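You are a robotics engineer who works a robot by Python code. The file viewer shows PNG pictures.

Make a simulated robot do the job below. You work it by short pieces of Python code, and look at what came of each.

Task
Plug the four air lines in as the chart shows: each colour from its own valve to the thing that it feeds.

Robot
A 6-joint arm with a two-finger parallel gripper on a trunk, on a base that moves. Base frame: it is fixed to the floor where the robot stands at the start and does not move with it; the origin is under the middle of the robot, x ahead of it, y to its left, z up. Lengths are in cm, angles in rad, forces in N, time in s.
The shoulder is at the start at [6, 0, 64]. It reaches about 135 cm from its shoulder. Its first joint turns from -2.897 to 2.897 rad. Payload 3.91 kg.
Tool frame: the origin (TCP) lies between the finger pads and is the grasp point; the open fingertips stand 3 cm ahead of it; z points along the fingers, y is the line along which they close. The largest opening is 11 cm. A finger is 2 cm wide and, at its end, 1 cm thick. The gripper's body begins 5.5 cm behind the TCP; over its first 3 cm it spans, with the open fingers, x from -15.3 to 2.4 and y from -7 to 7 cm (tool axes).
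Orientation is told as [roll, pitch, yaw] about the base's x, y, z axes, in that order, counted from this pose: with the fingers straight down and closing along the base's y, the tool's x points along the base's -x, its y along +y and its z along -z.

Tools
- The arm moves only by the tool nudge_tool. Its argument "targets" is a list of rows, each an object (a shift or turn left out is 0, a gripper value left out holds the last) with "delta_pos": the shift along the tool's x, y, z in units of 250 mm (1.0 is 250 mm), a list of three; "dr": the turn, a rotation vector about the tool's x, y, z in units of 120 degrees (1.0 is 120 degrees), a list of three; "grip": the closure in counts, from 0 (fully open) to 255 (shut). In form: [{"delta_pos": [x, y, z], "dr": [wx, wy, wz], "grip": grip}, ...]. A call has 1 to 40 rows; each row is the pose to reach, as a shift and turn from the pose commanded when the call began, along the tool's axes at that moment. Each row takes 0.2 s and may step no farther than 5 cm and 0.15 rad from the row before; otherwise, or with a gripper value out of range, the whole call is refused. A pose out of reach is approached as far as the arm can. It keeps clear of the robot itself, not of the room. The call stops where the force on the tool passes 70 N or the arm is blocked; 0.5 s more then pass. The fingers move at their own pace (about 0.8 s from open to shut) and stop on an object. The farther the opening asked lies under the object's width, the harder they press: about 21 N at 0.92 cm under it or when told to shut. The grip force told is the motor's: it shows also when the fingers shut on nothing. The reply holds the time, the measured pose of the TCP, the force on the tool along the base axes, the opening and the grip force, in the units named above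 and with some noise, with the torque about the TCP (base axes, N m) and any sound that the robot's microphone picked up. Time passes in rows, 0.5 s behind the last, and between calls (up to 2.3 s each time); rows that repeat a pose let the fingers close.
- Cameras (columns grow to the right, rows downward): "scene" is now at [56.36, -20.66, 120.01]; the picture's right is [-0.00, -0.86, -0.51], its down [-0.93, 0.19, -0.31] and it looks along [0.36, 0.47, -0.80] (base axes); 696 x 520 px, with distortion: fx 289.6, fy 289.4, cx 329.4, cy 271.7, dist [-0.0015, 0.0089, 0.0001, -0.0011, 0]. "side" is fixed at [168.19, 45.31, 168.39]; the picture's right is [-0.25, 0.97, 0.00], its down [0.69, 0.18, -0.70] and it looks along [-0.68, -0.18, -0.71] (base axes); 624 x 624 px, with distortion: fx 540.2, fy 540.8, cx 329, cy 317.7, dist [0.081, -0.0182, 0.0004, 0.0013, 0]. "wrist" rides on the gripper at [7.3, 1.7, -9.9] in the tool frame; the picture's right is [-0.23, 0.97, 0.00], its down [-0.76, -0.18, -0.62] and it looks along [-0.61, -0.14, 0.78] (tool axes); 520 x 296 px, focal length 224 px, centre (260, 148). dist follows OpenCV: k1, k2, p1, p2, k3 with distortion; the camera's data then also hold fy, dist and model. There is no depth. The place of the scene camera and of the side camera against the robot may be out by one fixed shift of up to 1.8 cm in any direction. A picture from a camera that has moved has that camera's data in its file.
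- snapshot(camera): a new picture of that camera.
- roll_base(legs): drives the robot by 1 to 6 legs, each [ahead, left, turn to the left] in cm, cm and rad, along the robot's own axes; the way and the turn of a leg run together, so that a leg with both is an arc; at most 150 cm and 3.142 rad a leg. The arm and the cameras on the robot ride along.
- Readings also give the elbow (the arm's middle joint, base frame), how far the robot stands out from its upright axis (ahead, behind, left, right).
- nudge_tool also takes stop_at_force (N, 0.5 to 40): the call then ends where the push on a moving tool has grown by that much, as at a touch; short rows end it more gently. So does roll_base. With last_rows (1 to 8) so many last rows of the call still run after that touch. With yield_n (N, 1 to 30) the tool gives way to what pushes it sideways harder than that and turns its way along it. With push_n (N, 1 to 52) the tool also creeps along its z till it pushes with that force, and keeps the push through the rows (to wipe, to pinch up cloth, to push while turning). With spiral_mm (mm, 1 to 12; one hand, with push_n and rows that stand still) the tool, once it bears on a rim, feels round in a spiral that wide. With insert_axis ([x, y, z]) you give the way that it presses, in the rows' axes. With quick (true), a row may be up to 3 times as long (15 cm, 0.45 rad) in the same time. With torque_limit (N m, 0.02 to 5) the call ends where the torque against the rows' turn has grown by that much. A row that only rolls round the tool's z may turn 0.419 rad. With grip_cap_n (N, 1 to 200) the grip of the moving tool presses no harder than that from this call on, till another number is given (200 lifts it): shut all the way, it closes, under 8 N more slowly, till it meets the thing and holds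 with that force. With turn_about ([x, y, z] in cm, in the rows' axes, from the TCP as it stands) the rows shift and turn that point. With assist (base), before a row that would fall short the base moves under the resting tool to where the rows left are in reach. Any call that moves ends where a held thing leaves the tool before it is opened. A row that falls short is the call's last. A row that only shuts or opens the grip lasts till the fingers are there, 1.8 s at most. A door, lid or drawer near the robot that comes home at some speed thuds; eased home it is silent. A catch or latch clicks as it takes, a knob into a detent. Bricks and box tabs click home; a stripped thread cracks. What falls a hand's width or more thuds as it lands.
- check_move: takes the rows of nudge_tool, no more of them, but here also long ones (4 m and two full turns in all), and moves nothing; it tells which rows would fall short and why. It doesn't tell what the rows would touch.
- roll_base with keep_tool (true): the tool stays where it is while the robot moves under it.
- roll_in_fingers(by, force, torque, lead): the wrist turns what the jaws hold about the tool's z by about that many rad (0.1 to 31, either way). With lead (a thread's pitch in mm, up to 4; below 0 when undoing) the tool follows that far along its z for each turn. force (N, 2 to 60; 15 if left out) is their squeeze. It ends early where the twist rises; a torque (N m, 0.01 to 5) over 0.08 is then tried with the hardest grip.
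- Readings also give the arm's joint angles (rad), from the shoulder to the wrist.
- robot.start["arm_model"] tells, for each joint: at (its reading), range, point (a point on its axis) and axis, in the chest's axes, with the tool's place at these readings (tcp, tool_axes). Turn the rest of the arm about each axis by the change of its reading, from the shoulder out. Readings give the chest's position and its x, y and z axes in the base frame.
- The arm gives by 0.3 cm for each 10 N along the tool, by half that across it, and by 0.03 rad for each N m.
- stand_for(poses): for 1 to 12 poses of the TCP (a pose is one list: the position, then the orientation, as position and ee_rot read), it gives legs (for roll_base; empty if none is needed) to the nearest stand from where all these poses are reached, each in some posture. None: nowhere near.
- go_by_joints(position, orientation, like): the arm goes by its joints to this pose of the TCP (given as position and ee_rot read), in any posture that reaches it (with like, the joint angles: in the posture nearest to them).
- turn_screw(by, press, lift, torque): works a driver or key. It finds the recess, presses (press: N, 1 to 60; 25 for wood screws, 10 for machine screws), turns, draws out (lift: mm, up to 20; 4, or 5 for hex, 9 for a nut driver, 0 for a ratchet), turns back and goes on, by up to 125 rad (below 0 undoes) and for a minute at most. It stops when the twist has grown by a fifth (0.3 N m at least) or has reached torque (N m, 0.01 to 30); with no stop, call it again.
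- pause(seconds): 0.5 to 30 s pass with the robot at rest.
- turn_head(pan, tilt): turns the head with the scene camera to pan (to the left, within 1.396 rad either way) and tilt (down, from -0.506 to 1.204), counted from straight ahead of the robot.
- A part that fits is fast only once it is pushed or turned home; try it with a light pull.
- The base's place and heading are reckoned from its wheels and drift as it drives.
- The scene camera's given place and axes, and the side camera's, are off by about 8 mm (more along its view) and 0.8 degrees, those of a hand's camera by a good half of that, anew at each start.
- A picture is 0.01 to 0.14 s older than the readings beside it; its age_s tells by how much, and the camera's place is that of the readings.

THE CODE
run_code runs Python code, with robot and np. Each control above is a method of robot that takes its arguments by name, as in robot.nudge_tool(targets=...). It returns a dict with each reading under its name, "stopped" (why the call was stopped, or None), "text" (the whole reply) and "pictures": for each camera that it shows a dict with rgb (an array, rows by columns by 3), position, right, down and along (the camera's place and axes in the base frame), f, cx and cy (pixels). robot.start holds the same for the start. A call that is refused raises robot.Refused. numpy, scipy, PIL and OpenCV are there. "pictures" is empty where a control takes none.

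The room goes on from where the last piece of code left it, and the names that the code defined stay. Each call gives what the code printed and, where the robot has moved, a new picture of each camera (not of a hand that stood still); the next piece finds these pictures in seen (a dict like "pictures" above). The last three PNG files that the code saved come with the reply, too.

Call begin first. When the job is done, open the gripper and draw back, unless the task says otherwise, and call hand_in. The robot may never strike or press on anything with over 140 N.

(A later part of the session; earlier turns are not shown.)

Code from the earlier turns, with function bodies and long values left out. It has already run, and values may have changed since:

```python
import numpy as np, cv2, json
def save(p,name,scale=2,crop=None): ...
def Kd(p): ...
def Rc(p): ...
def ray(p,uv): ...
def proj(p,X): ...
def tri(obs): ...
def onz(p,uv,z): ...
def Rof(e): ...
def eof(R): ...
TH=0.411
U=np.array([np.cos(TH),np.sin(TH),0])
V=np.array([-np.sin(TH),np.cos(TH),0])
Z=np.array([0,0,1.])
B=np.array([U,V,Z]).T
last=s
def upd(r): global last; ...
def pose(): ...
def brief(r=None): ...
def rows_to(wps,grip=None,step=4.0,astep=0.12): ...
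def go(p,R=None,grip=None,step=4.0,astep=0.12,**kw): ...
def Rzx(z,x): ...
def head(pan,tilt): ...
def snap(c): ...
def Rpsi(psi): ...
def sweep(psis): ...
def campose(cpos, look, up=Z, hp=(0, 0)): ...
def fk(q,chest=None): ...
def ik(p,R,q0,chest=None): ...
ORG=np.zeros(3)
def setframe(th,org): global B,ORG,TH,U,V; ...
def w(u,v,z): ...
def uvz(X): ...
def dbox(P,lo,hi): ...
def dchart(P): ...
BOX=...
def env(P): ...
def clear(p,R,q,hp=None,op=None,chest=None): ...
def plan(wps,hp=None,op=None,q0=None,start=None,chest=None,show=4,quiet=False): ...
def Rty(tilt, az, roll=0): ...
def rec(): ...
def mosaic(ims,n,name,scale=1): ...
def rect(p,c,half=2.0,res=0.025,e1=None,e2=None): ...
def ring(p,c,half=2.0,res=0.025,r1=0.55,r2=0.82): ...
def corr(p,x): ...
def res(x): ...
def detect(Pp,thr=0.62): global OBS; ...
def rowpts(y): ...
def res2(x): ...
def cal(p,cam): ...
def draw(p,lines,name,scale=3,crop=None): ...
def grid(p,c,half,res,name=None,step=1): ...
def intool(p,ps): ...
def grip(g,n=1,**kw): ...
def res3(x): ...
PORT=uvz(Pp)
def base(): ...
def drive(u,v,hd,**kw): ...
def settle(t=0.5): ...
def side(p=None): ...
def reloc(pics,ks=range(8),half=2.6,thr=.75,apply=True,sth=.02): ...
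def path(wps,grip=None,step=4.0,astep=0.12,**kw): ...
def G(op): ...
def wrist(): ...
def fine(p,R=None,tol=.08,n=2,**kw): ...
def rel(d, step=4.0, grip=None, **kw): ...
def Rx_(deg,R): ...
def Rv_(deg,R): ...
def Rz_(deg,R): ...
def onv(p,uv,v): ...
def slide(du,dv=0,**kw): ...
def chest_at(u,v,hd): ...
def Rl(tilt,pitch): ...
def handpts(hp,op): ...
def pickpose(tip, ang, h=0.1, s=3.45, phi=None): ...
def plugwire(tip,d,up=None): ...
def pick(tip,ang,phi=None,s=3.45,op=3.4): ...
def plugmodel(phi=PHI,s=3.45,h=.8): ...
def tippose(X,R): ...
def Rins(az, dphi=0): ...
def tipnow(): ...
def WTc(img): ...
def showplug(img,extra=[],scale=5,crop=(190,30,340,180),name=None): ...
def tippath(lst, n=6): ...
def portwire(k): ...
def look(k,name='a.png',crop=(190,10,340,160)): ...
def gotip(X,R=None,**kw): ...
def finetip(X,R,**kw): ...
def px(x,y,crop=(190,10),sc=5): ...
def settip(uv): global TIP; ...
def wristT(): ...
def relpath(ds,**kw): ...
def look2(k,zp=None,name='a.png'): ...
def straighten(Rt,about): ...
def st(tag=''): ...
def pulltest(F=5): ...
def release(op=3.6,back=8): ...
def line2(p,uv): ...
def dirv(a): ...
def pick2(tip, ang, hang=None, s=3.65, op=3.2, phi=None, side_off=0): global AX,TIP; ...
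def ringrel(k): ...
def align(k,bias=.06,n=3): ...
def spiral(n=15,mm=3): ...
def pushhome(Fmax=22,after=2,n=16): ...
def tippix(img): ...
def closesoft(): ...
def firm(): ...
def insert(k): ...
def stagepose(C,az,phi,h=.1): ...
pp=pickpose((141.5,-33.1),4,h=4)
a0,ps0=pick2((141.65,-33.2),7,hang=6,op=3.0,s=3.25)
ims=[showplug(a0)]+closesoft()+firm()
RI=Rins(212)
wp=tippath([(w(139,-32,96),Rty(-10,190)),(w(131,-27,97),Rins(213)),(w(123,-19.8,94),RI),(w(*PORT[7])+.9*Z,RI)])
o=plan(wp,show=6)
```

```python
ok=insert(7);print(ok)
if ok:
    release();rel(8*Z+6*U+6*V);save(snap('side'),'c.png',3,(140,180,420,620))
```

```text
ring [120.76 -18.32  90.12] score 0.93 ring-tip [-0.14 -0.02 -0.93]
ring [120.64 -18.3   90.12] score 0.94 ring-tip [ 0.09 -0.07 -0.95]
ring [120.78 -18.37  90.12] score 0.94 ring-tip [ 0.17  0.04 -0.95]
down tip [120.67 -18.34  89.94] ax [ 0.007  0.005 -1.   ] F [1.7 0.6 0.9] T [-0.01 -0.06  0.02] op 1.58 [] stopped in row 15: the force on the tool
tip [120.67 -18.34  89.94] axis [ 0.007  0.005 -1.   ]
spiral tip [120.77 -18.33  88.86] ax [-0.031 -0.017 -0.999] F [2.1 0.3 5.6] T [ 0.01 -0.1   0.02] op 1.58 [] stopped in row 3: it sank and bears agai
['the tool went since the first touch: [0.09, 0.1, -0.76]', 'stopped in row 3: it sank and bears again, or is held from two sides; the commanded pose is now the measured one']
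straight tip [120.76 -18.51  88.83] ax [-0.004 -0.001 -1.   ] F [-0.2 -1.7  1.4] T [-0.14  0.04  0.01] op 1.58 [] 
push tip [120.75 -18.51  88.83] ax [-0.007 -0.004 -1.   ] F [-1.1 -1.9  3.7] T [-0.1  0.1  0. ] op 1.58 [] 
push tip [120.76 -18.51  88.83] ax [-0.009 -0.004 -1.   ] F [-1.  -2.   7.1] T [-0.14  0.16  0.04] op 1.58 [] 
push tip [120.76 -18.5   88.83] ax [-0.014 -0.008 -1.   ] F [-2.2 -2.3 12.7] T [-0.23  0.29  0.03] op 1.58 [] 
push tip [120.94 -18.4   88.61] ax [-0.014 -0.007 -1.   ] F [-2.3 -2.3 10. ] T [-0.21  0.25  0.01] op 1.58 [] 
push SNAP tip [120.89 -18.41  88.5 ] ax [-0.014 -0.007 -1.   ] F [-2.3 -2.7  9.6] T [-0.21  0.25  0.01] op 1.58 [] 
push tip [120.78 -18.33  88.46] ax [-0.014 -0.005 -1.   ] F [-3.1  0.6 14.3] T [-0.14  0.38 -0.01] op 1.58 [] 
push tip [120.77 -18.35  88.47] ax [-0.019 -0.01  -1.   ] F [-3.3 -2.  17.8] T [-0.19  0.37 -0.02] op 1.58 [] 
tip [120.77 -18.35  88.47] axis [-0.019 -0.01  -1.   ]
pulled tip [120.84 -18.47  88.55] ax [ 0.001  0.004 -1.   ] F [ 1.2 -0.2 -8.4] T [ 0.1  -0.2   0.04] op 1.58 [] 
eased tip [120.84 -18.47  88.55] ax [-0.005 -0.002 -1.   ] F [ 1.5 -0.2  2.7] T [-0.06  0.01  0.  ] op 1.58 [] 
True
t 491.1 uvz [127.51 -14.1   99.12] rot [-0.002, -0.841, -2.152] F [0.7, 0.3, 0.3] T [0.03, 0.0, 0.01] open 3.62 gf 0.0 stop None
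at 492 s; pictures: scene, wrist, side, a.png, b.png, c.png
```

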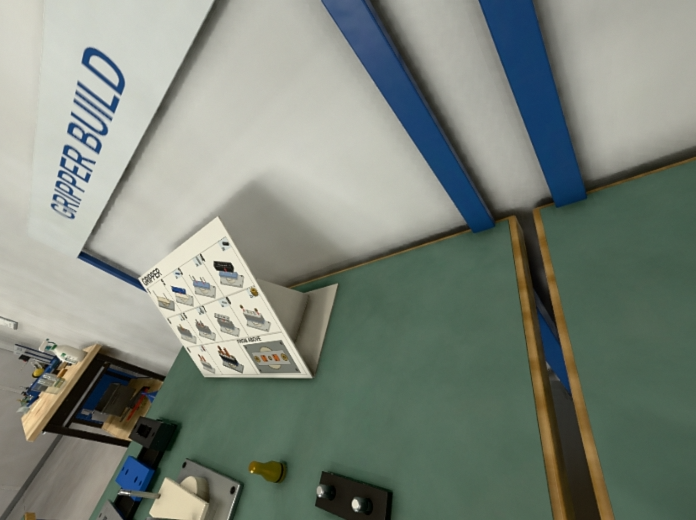

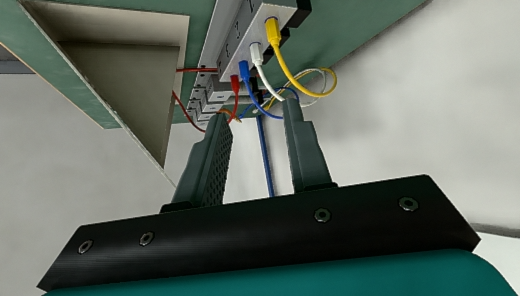

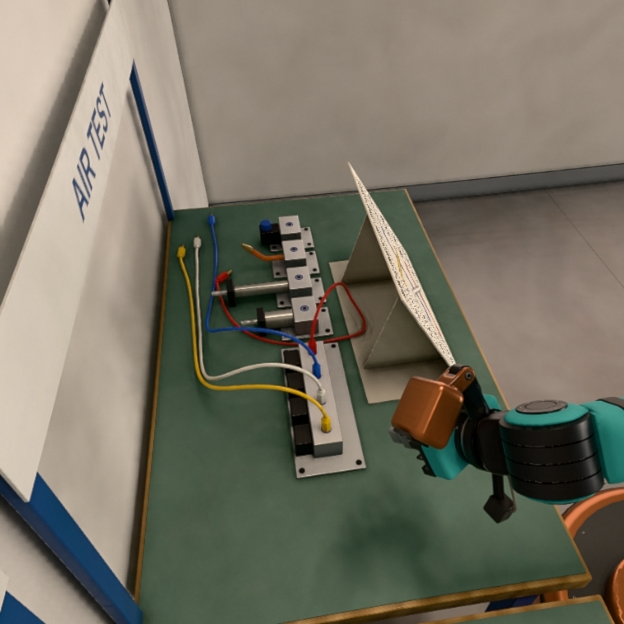

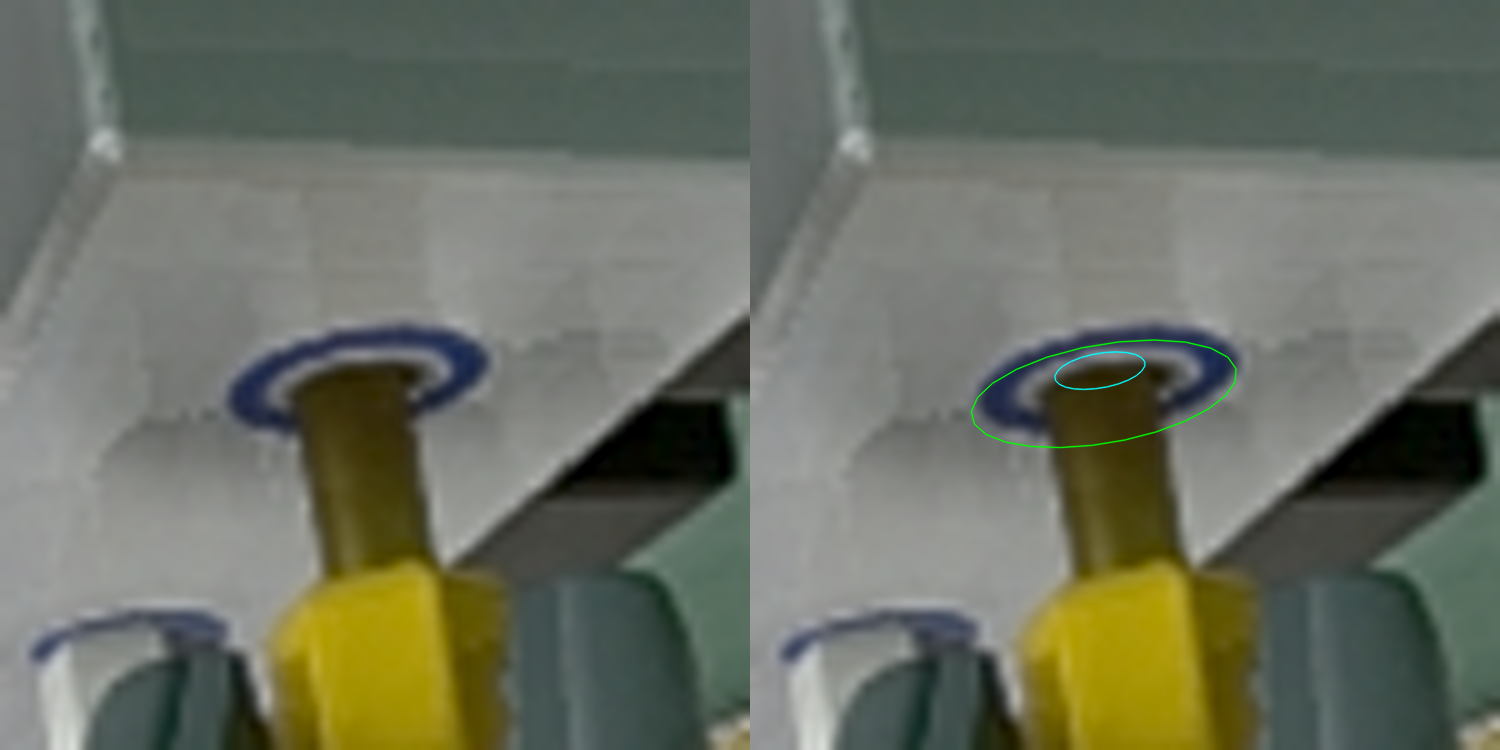

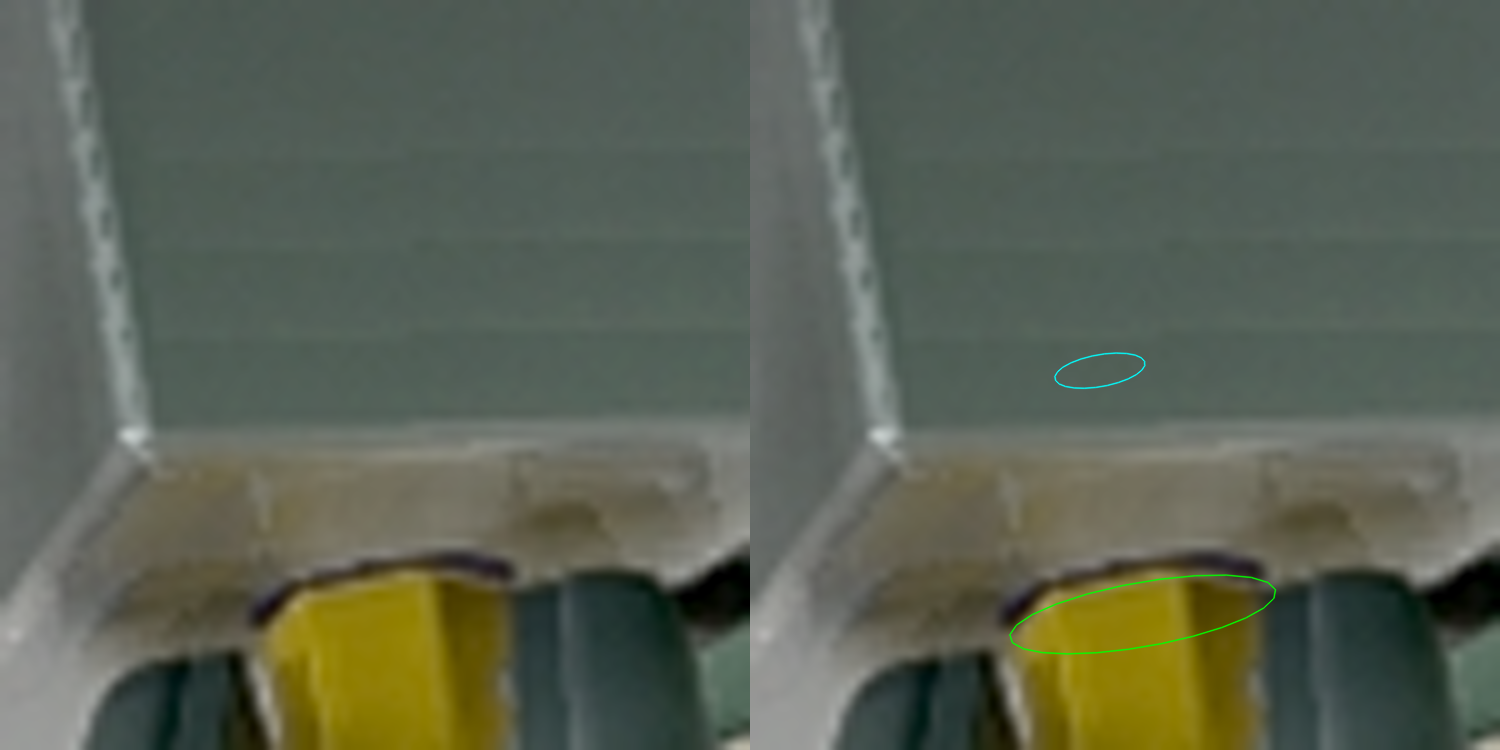

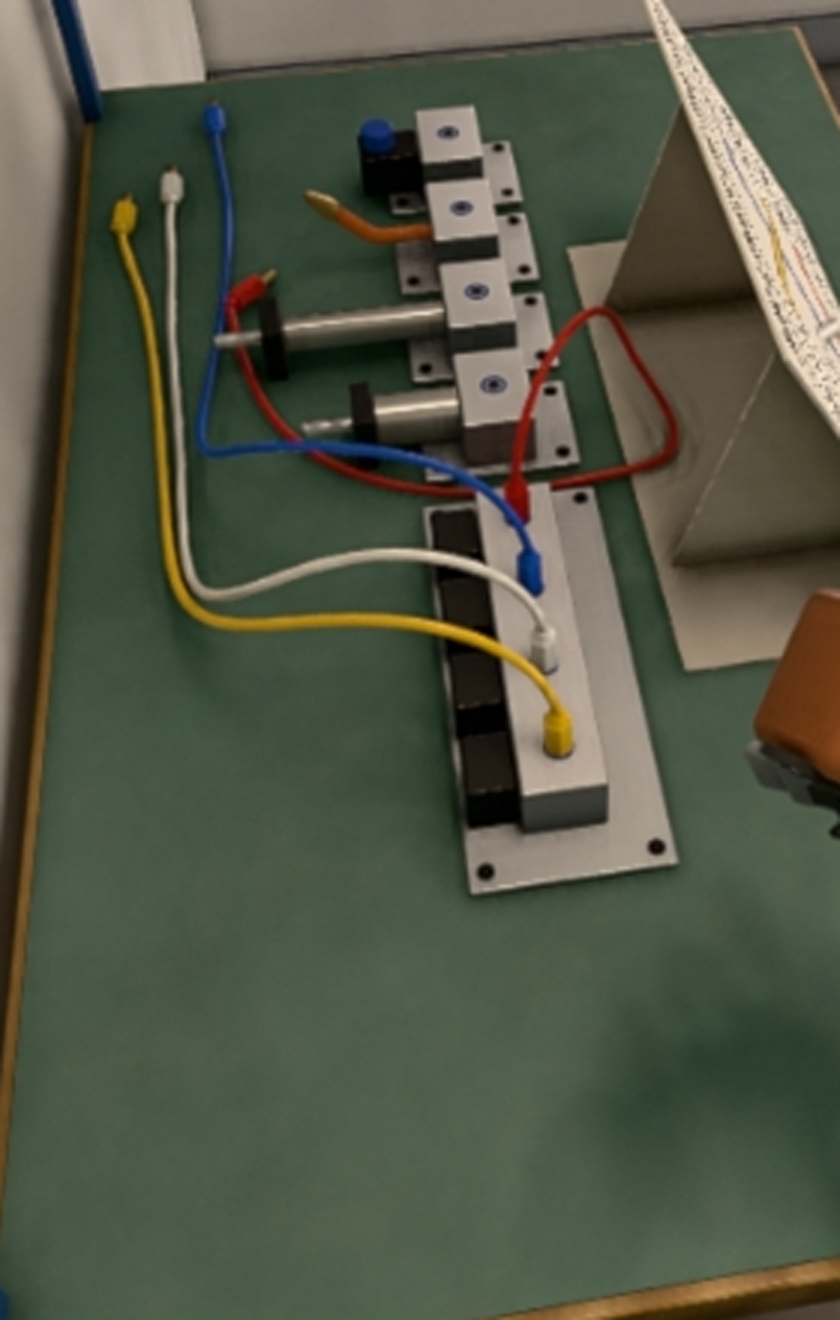

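```python
b=side()
for n,uv in(('blue',(216,118)),('white',(172,186)),('yellow',(125,216)),('red',(247,292)),('redtip',(274,273))):
    print(n,uvz(onz(b,px(*uv,(140,180),3),85.8)).round(1))
for k in('red4','blue3','white2','white2b','white2c'): BOX.pop(k,None)
BOX['vhoses']=([100,-42,85],[122,-17,104])
TIP,AX=plugmodel(42,3.25)
KEY={'pick_blue':pickpose((46.5,-38),190),'pick_lane':pickpose((55,-36),185),'ins_grip':tippose(w(91.5,-18.3,88.5),Rins(-12)),'ins_door':tippose(w(81.5,-18.3,88.5),Rins(-12)),'ins_mark':tippose(w(61.5,-18.3,88.5),Rins(-12)),'red_top':stagepose((76,-35),180,-10)}
for stand in((5,0,-10),(8,18,-30),(12,28,-40)):
    ch=chest_at(*stand);print(stand)
    for n,pp in KEY.items():
        if n=='red_top': pp=(pp[0],Rty(0,0))
        q=ik(*pp,[0,0.2,0,1.5,0,1.4,0],ch)[0];print('  ',n,end='');plan([pp],start=pp,q0=q,op=3,hp=(-1.39,.6),chest=ch,show=5)
```

```text
blue [ 50.5 -37.7  85.8]
white [ 59.6 -41.3  85.8]
yellow [ 63.1 -45.1  85.8]
red [ 74.1 -35.5  85.8]
redtip [ 72.2 -33.4  85.8]
(5, 0, -10)
   pick_blue plan: lim 0.30 err 0.00 jump 0.00 [('fing-table', 0.2), ('head-table', 2.4), ('head-nozzle', 3.6), ('mount-table', 3.8), ('head-wall', 4.3)] q [ 0.39  0.13  0.    1.88 -0.47  1.71 -0.66]
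   pick_lane plan: lim 0.21 err 0.00 jump 0.00 [('fing-table', 0.2), ('mount-nozzle', 1.5), ('head-nozzle', 1.8), ('head-table', 2.4), ('body-knob', 2.5)] q [ 0.32  0.24  0.    1.73 -0.38  1.8  -0.54]
   ins_grip plan: lim 0.76 err 0.00 jump 0.00 [('fing-cons', 0.4), ('fing-short', 1.0), ('fore-chart', 2.3), ('wcam-cons', 3.2), ('body-chart', 3.9)] q [ 0.04  0.13  0.    1.81  0.01  0.36 -0.01]
   ins_door plan: lim 0.58 err 0.00 jump 0.00 [('fing-cons', 0.4), ('fing-long', 1.0), ('body-nozzle', 3.0), ('wcam-cons', 3.2), ('fing-nozzle', 3.9)] q [ 0.08 -0.02  0.    1.99  0.09  0.34 -0.11]
   ins_mark plan: lim 0.28 err 0.00 jump 0.00 [('fing-knob', -0.6), ('fing-cons', 0.4), ('fing-table', 5.4), ('body-cons', 6.6), ('body-knob', 6.8)] q [ 0.21 -0.36  0.    2.28  0.33  0.41 -0.43]
   red_top plan: lim 0.73 err 0.00 jump 0.00 [('fing-table', -0.1), ('fing-long', 1.5), ('body-nozzle', 3.3), ('head-wall', 3.9), ('body-long', 4.0)] q [ 0.3   0.29  0.    1.58 -0.    1.28 -0.47]
(8, 18, -30)
   pick_blue plan: lim 0.36 err 0.00 jump 0.00 [('fing-table', 0.2), ('head-table', 2.4), ('head-nozzle', 3.6), ('mount-table', 3.8), ('head-wall', 4.3)] q [ 0.25  0.26  0.    1.71 -0.57  1.64 -0.85]
   pick_lane plan: lim 0.25 err 0.00 jump 0.00 [('fing-table', 0.2), ('mount-nozzle', 1.5), ('head-nozzle', 1.8), ('head-table', 2.4), ('body-knob', 2.5)] q [ 0.16  0.36  0.    1.57 -0.5   1.76 -0.73]
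   ins_grip plan: lim 0.82 err 0.01 jump 0.00 [('fing-cons', 0.4), ('fore-chart', 0.7), ('fing-short', 1.0), ('wcam-cons', 3.2), ('body-chart', 3.9)] q [-0.07  0.18  0.    1.74  0.44  0.43 -0.57]
   ins_door plan: lim 0.65 err 0.00 jump 0.00 [('fing-cons', 0.4), ('fing-long', 1.0), ('body-nozzle', 3.0), ('wcam-cons', 3.2), ('fing-nozzle', 3.9)] q [ 0.    0.04  0.    1.92  0.58  0.44 -0.75]
   ins_mark plan: lim 0.38 err 0.00 jump 0.00 [('fing-knob', -0.6), ('fing-cons', 0.4), ('fing-table', 5.4), ('body-cons', 6.6), ('body-knob', 6.8)] q [ 0.24 -0.23  0.    2.19  0.79  0.58 -1.09]
   red_top plan: lim 0.68 err 0.00 jump 0.00 [('fing-table', -0.1), ('fing-long', 1.5), ('body-nozzle', 3.3), ('head-wall', 3.9), ('body-long', 4.0)] q [ 0.14  0.4   0.    1.41  0.    1.33 -0.66]
(12, 28, -40)
   pick_blue plan: lim 0.40 err 0.00 jump 0.00 [('fing-table', 0.2), ('head-table', 2.4), ('head-nozzle', 3.6), ('mount-table', 3.8), ('head-wall', 4.3)] q [ 0.19  0.33  0.    1.61 -0.62  1.61 -0.95]
   pick_lane plan: lim 0.27 err 0.01 jump 0.00 [('fing-table', 0.2), ('mount-nozzle', 1.5), ('head-nozzle', 1.8), ('head-table', 2.4), ('body-knob', 2.5)] q [ 0.1   0.42  0.    1.48 -0.55  1.73 -0.84]
   ins_grip plan: lim 0.86 err 0.00 jump 0.00 [('fore-chart', -0.3), ('fing-cons', 0.4), ('fing-short', 1.0), ('wcam-cons', 3.2), ('body-chart', 3.9)] q [-0.11  0.21  0.    1.71  0.61  0.5  -0.82]
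   ins_door plan: lim 0.69 err 0.00 jump 0.00 [('fing-cons', 0.4), ('fing-long', 1.0), ('body-nozzle', 3.0), ('wcam-cons', 3.2), ('fing-nozzle', 3.9)] q [-0.02  0.08  0.    1.87  0.73  0.53 -0.99]
   ins_mark plan: lim 0.45 err 0.01 jump 0.00 [('fing-knob', -0.6), ('fing-cons', 0.4), ('fing-table', 5.4), ('body-cons', 6.6), ('body-knob', 6.8)] q [ 0.25 -0.15  0.    2.11  0.88  0.7  -1.3 ]
   red_top plan: lim 0.64 err 0.00 jump 0.00 [('fing-table', -0.1), ('fing-long', 1.5), ('body-nozzle', 3.3), ('head-wall', 3.9), ('body-long', 4.0)] q [ 0.07  0.46  0.    1.32  0.    1.36 -0.77]
at 492 s; pictures: none, as the robot has not moved
```

```python
wp=[(w(142,8,116),Rty(25,240)),(w(147,22,121),Rty(20,272))];o=plan(wp)
path(wp);brief();head(1.39,0);head(0,0);print(last['stands out'],last['joint angles'])
slide(-70,3);slide(-72,0)
drive(*base()[0],-10)
(bu,bv),h=base();slide(5-bu,0-bv);brief();print(last['stands out'])
```

```text
plan: lim 0.40 err 0.00 jump 0.13 [('fing-vhoses', 14.8), ('fing-chart', 17.1), ('fing-valves', 20.3), ('fing-table', 21.0)] q [ 0.05 -0.6   0.    1.79  0.02  1.61 -0.05]
t 495.8 uvz [147.26  21.81 120.84] rot [-0.002, -0.348, -1.112] F [0.9, 0.2, -0.1] T [-0.03, -0.03, 0.03] open 3.62 gf 0.2 stop None
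[43.1, 31.7, 30.5, 30.5] [0.038, -0.597, 0.0, 1.789, 0.01, 1.602, -0.035]
base [76.7 56.7] -87.3 None
base [ 7.6 56.6] -87.2 None
base [ 7.6 56.7] -10.8 None
base [5.1 1.3] -11.2 None
t 514.0 uvz [ 36.97  -5.75 120.78] rot [-0.003, -0.346, 0.236] F [0.0, -0.4, 0.4] T [-0.01, 0.02, 0.0] open 3.62 gf 0.1 stop None
[43.1, 31.6, 30.5, 30.5]
at 514 s; pictures: scene, wrist, side
```

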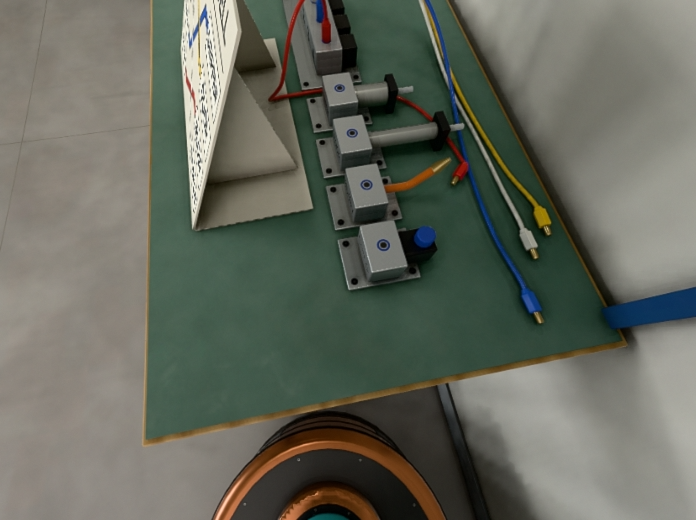

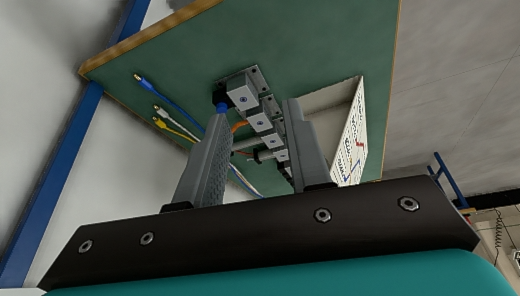

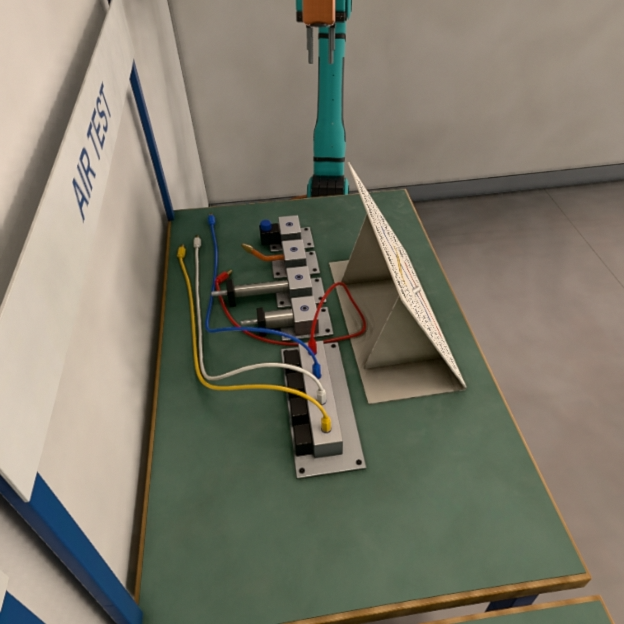

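```python
settle(1);c=cal(snap('scene'),'scene')
X=[uvz(onz(c,uv,90.05)) for uv in((383.5,244.5),(366.5,184),(352,133),(340,88))];print(np.round(X,1))
d=np.mean([X[i]-PORT[i] for i in range(4)],0);setframe(TH,ORG+B@[d[0],d[1],0])
PORT[:4,2]=90.05
reloc([c],ks=range(4),half=2.9,thr=.6,sth=.05)
x=(w(60,-28,108),Rty(5,0));o=plan([x]);go(*x);settle(1.5)
c=cal(snap('scene'),'scene');a=wrist();reloc([c,a],ks=range(4),sth=.05);print(base())
c=cal(snap('scene'),'scene');grid(c,w(70,-32,85.8),22,.04,'a.png',2);
```

```text
[[ 62.  -18.1  90. ]
 [ 72.  -18.3  90. ]
 [ 81.9 -18.4  90. ]
 [ 92.  -18.6  90. ]]
  port 0 [0.02 0.3 ] 0.9 0.21
  port 1 [-0.    0.15] 0.88 0.26
  port 2 [-0.  0.] 0.83 0.32
  port 3 [ 0.07 -0.15] 0.79 0.41
  shift [ 0.018  0.08  -0.014]
 plan: lim 0.42 err 0.00 jump 0.07 [('body-sign', 11.7), ('fore-sign', 12.5), ('fing-knob', 13.9), ('head-sign', 14.7)] q [ 0.33 -0.07  0.    1.63  0.04  1.5  -0.51]
  port 0 [ 0.3 -0.3] 0.91 0.14
  port 1 [ 0.1  -0.25] 0.9 0.13
  port 2 [-0.05 -0.17] 0.94 0.15
  port 3 [-0.1  -0.12] 0.95 0.21
  port 0 [-0.18 -0.17] 0.93 0.16
  port 1 [-0.25 -0.15] 0.89 0.2
  port 2 [-0.3 -0.1] 0.79 0.27
  shift [-0.038 -0.197  0.004]
(array([4.43319942, 0.77516817]), np.float64(-0.18583703840990642))
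at 519 s; pictures: scene, wrist, side, a.png
```

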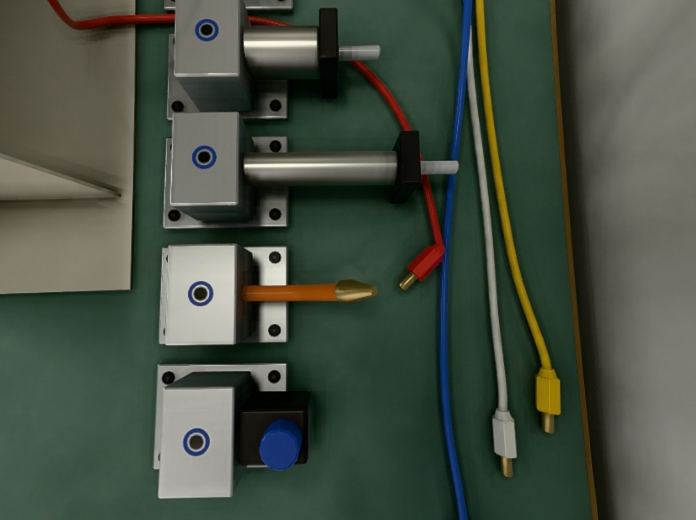

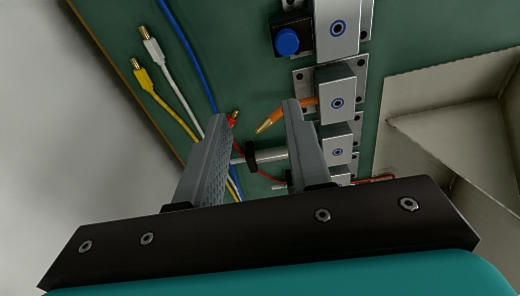

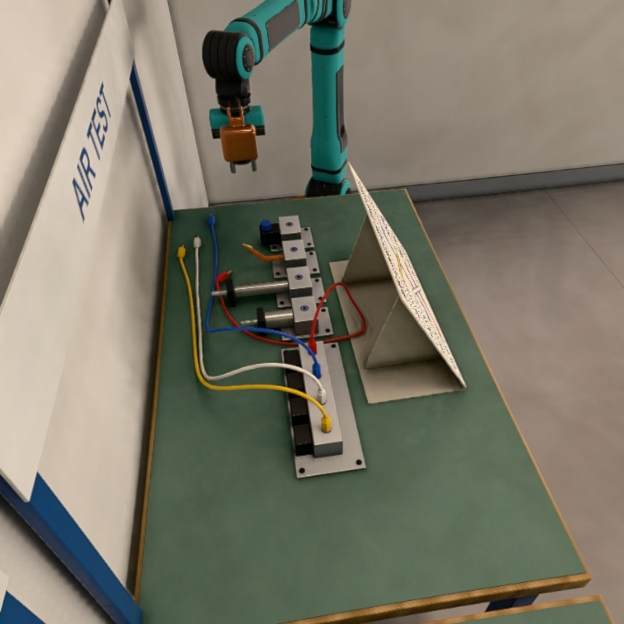

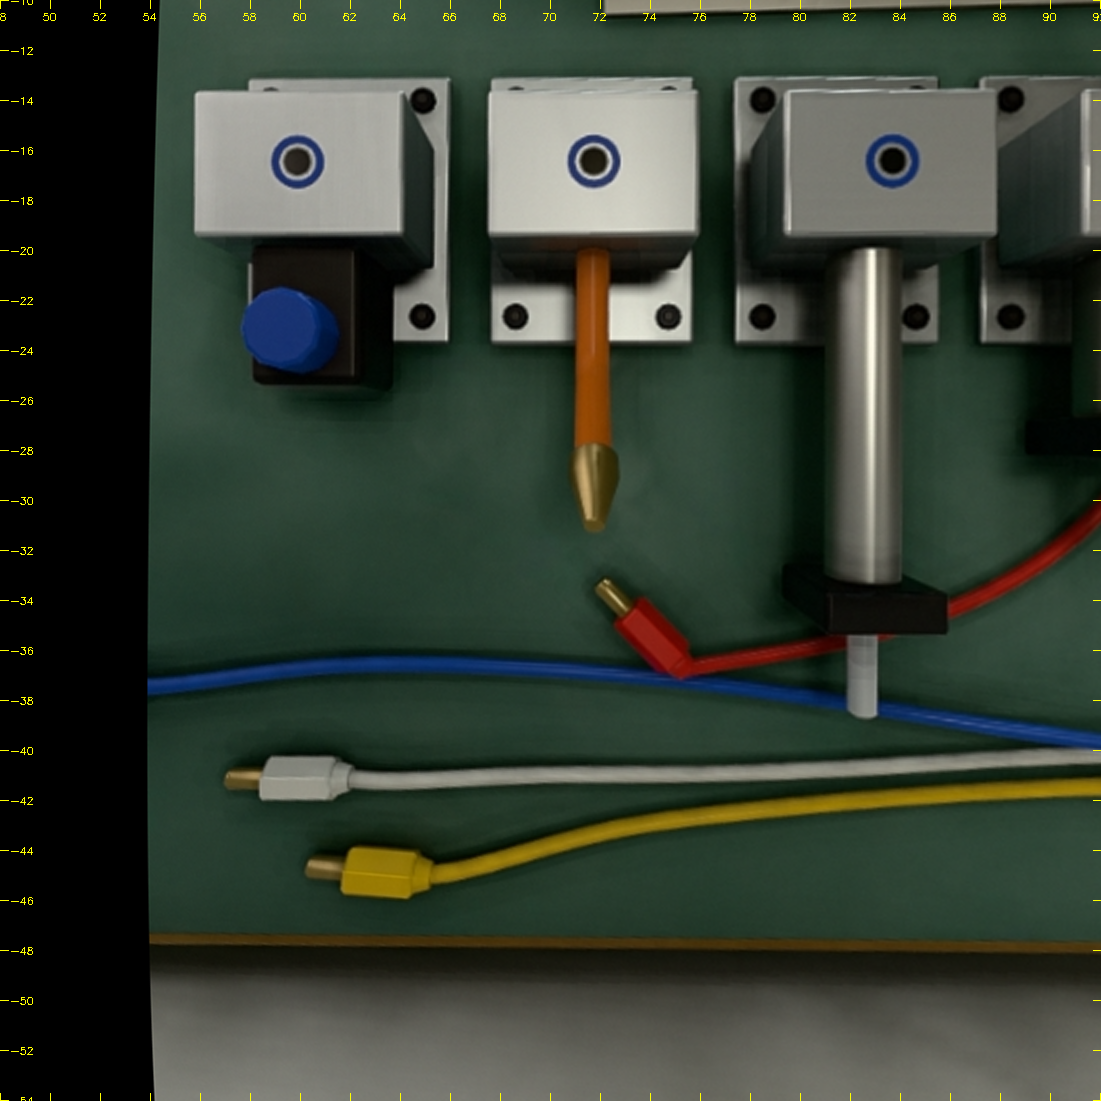

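```python
save(c,'b.png',7,(360,200,500,320))
BOX['knob']=([59.3,-26,84],[63.7,-22,91.3]);BOX['long']=([79.5,-37.5,84],[83.5,-20,89.4]);BOX['cons']=([58,-20.7,84],[95,-15.9,90.05])
head(-1.39,0);head(-1.39,.6);print(last['head pan, tilt'])
pp=pickpose((47.5,-38.3),190,h=4);wp=[(w(52,-34,99),Rty(-20,8)),pp];o=plan(wp,op=3.4,show=6)
if o['min']>2:
    path(wp,step=3,astep=.1,grip=G(3.4));fine(*pp,n=1);brief();a=wristT();grid(a,w(50,-38,85.8),5,.0125,'a.png');
```

```text
[-1.389, 0.6]
 plan: lim 0.23 err 0.00 jump 0.06 [('head-wall', 4.0), ('head-nozzle', 4.0), ('fing-table', 4.1), ('head-table', 6.3), ('fing-post', 6.3), ('body-knob', 6.5)] q [ 0.38  0.13  0.    1.8  -0.48  1.78 -0.7 ]
t 527.3 uvz [ 52.1  -37.44  91.99] rot [0.001, 0.732, 0.594] F [0.6, -0.4, 0.2] T [0.02, 0.0, 0.03] open 3.42 gf 0.1 stop None
at 527 s; pictures: scene, wrist, side, b.png, a.png
```

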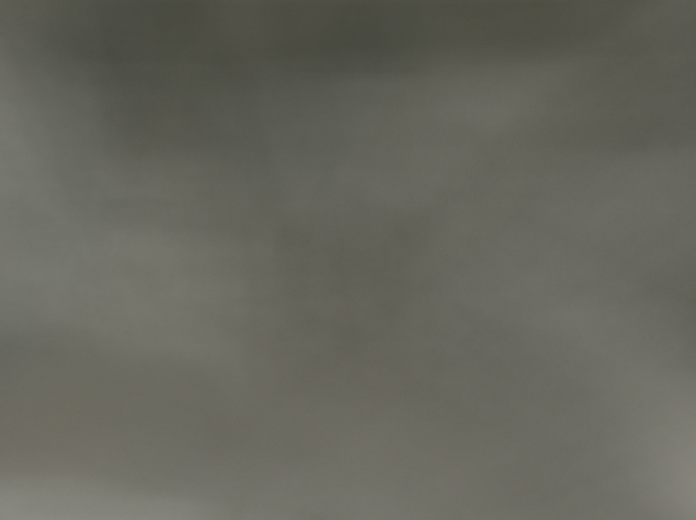

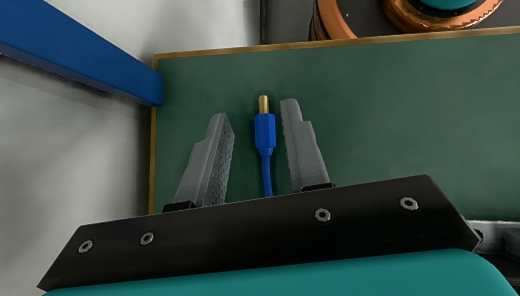

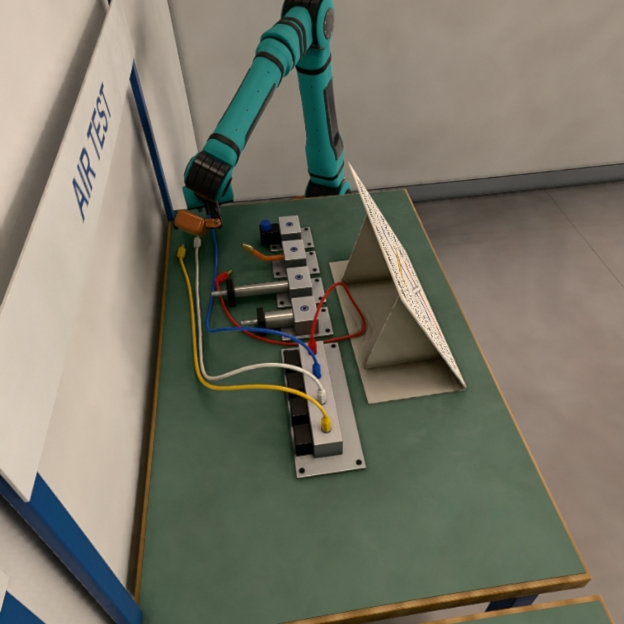

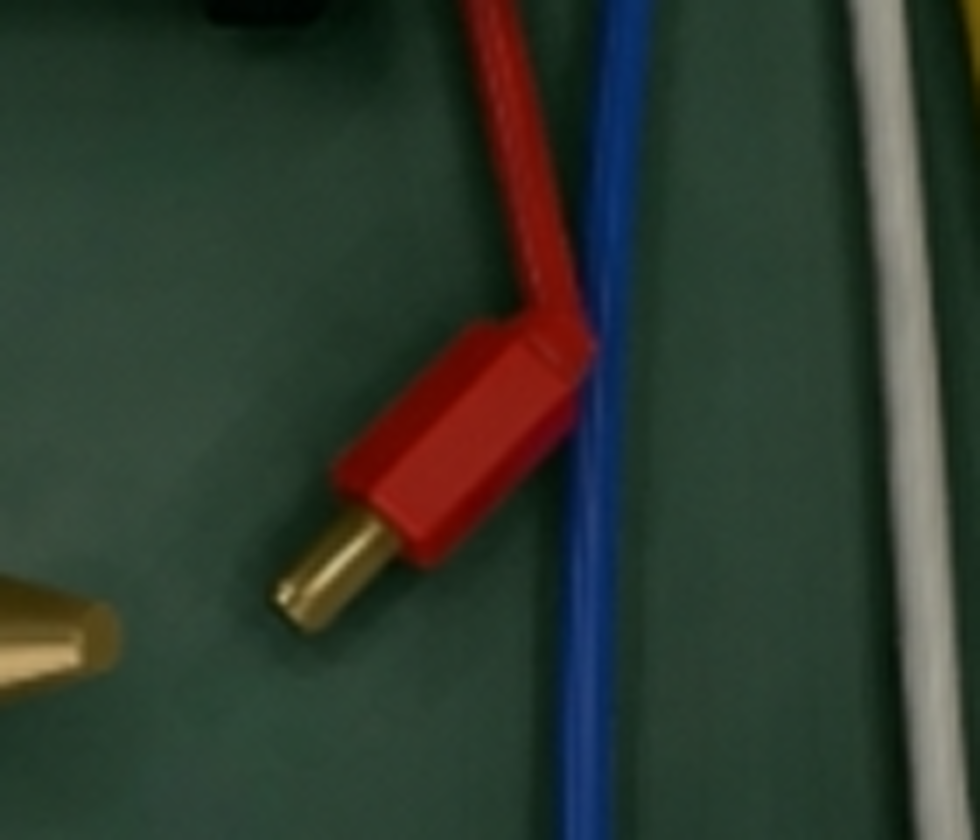

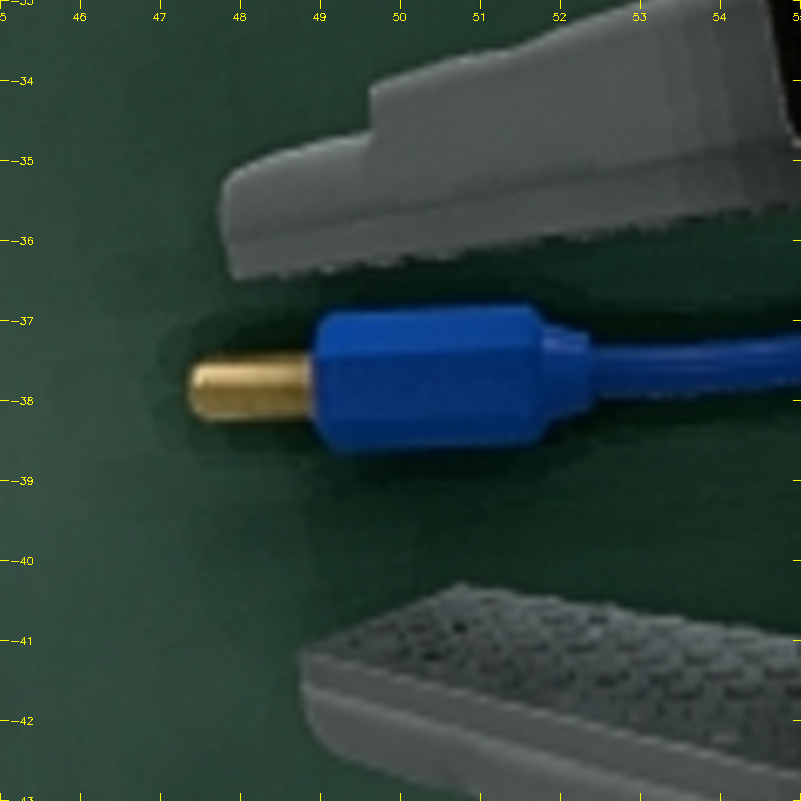

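```python
plan([pickpose((47.38,-38.1),188,s=3.25)],op=3,show=6)
a0,ps0=pick2((47.38,-37.86),182.5,hang=188,op=3.0,s=3.25)
ims=[showplug(a0)]+closesoft()+firm()
mosaic(ims,4,'a.png',.52)
```

```text
plan: lim 0.26 err 0.00 jump 0.03 [('fing-table', 0.2), ('head-table', 2.4), ('head-wall', 3.5), ('head-nozzle', 3.5), ('mount-table', 3.8), ('body-knob', 4.5)] q [ 0.39  0.15  0.    1.85 -0.45  1.72 -0.64]
t 533.4 uvz [ 51.91 -37.61  87.9 ] rot [0.003, 0.737, 0.557] F [0.2, -0.7, 1.2] T [-0.03, 0.0, 0.0] open 3.03 gf 0.1 stop stopped in row 10: the force on the tool changed by as much as was asked; the commanded pose now lies on the row's line, as far along as the tool got
corner over bench -0.02
t 536.0 uvz [ 51.91 -37.6   87.9 ] rot [0.003, 0.737, 0.557] F [0.0, 0.2, 0.6] T [-0.04, -0.05, 0.01] open 1.62 gf 7.8 stop None
tip px [249.38265129  82.56759627]
t 537.4 uvz [ 51.89 -37.59  89.04] rot [0.001, 0.736, 0.56] F [-0.2, -1.4, -0.6] T [-0.02, 0.05, 0.0] open 1.62 gf 8.0 stop None
t 539.6 uvz [ 51.87 -37.57  89.  ] rot [0.005, 0.737, 0.561] F [0.3, -0.3, 0.1] T [-0.02, -0.01, 0.04] open 1.57 gf 21.1 stop None
tip px [249.45654668  82.52827211]
at 540 s; pictures: scene, wrist, side, a.png
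```

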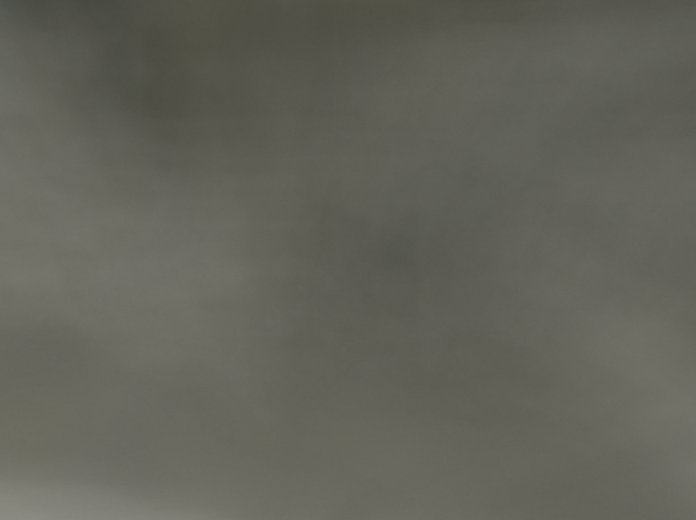

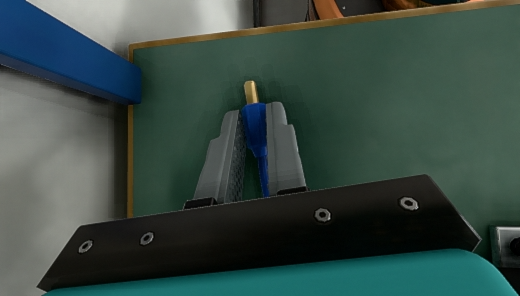

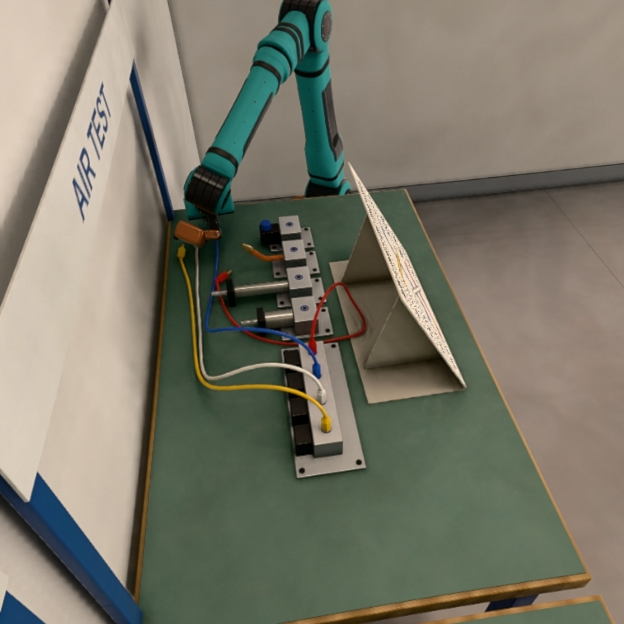

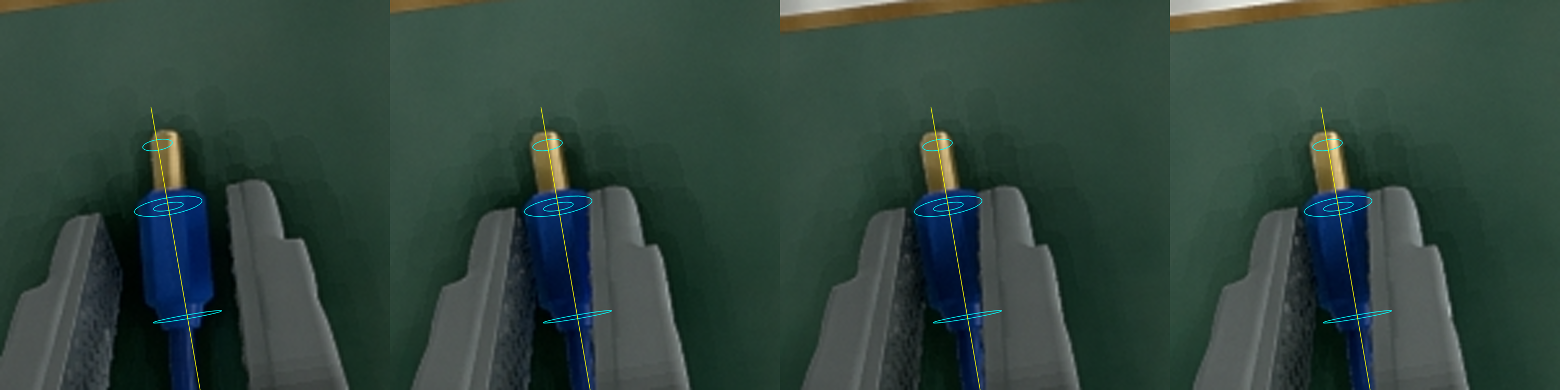

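```python
settip(np.array([249.7,82.2]))
wp=tippath([(w(48.5,-38,91),Rty(-38,8)),(w(54,-37.5,101),Rty(-15,5)),(w(61,-35.5,110),Rty(15,-12)),(w(66,-32,117),Rins(-15))])
o=plan(wp,show=6)
if o['min']>1.5:
    r=path(wp[:len(wp)//2],step=1.5,astep=.07);brief();i0=snap('side')
    r=path(wp[len(wp)//2:],step=1.5,astep=.07);brief();settle()
    save(np.hstack([i0['rgb'][60:460,140:420],snap('side')['rgb'][60:460,140:420]]),'a.png',2.7)
```

```text
tip shift [0.21 0.01] [1.93 0.06 4.56]
 plan: lim 0.24 err 0.00 jump 0.10 [('head-sign', -1.7), ('head-wall', 2.3), ('body-sign', 3.1), ('fing-table', 3.4), ('fore-sign', 3.7), ('head-nozzle', 4.2)] q [ 0.43 -0.19  0.    1.62  0.32  0.93 -0.43]
at 540 s; pictures: none, as the robot has not moved
```

```python
wp=tippath([(w(48.5,-38,91),Rty(-38,10)),(w(54,-37,99),Rty(-20,15)),(w(59,-33.5,107),Rty(5,10)),(w(62,-31.5,112),Rty(30,-10)),(w(66,-31,117),Rins(-20))])
o=plan(wp,show=6)
if o['min']>1.5:
    r=path(wp[:len(wp)//2],step=1.5,astep=.07);brief();i0=snap('side')
    r=path(wp[len(wp)//2:],step=1.5,astep=.07);brief();settle()
    save(np.hstack([i0['rgb'][60:460,140:420],snap('side')['rgb'][60:460,140:420]]),'a.png',2.7)
```

```text
plan: lim 0.25 err 0.00 jump 0.09 [('head-sign', 2.2), ('fing-table', 3.4), ('head-wall', 3.7), ('head-nozzle', 4.0), ('body-sign', 5.6), ('head-table', 6.0)] q [ 0.38 -0.2   0.    1.63  0.2   0.89 -0.27]
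t 543.3 uvz [ 58.85 -34.72 107.24] rot [-0.012, 0.126, 0.633] F [-0.2, -0.2, -0.6] T [0.0, 0.05, -0.02] open 1.57 gf 21.0 stop None
t 547.4 uvz [ 64.09 -30.32 121.4 ] rot [0.004, -0.836, 0.068] F [-0.4, 0.6, -1.0] T [-0.03, 0.03, -0.02] open 1.57 gf 20.6 stop None
at 548 s; pictures: scene, wrist, side, a.png
```

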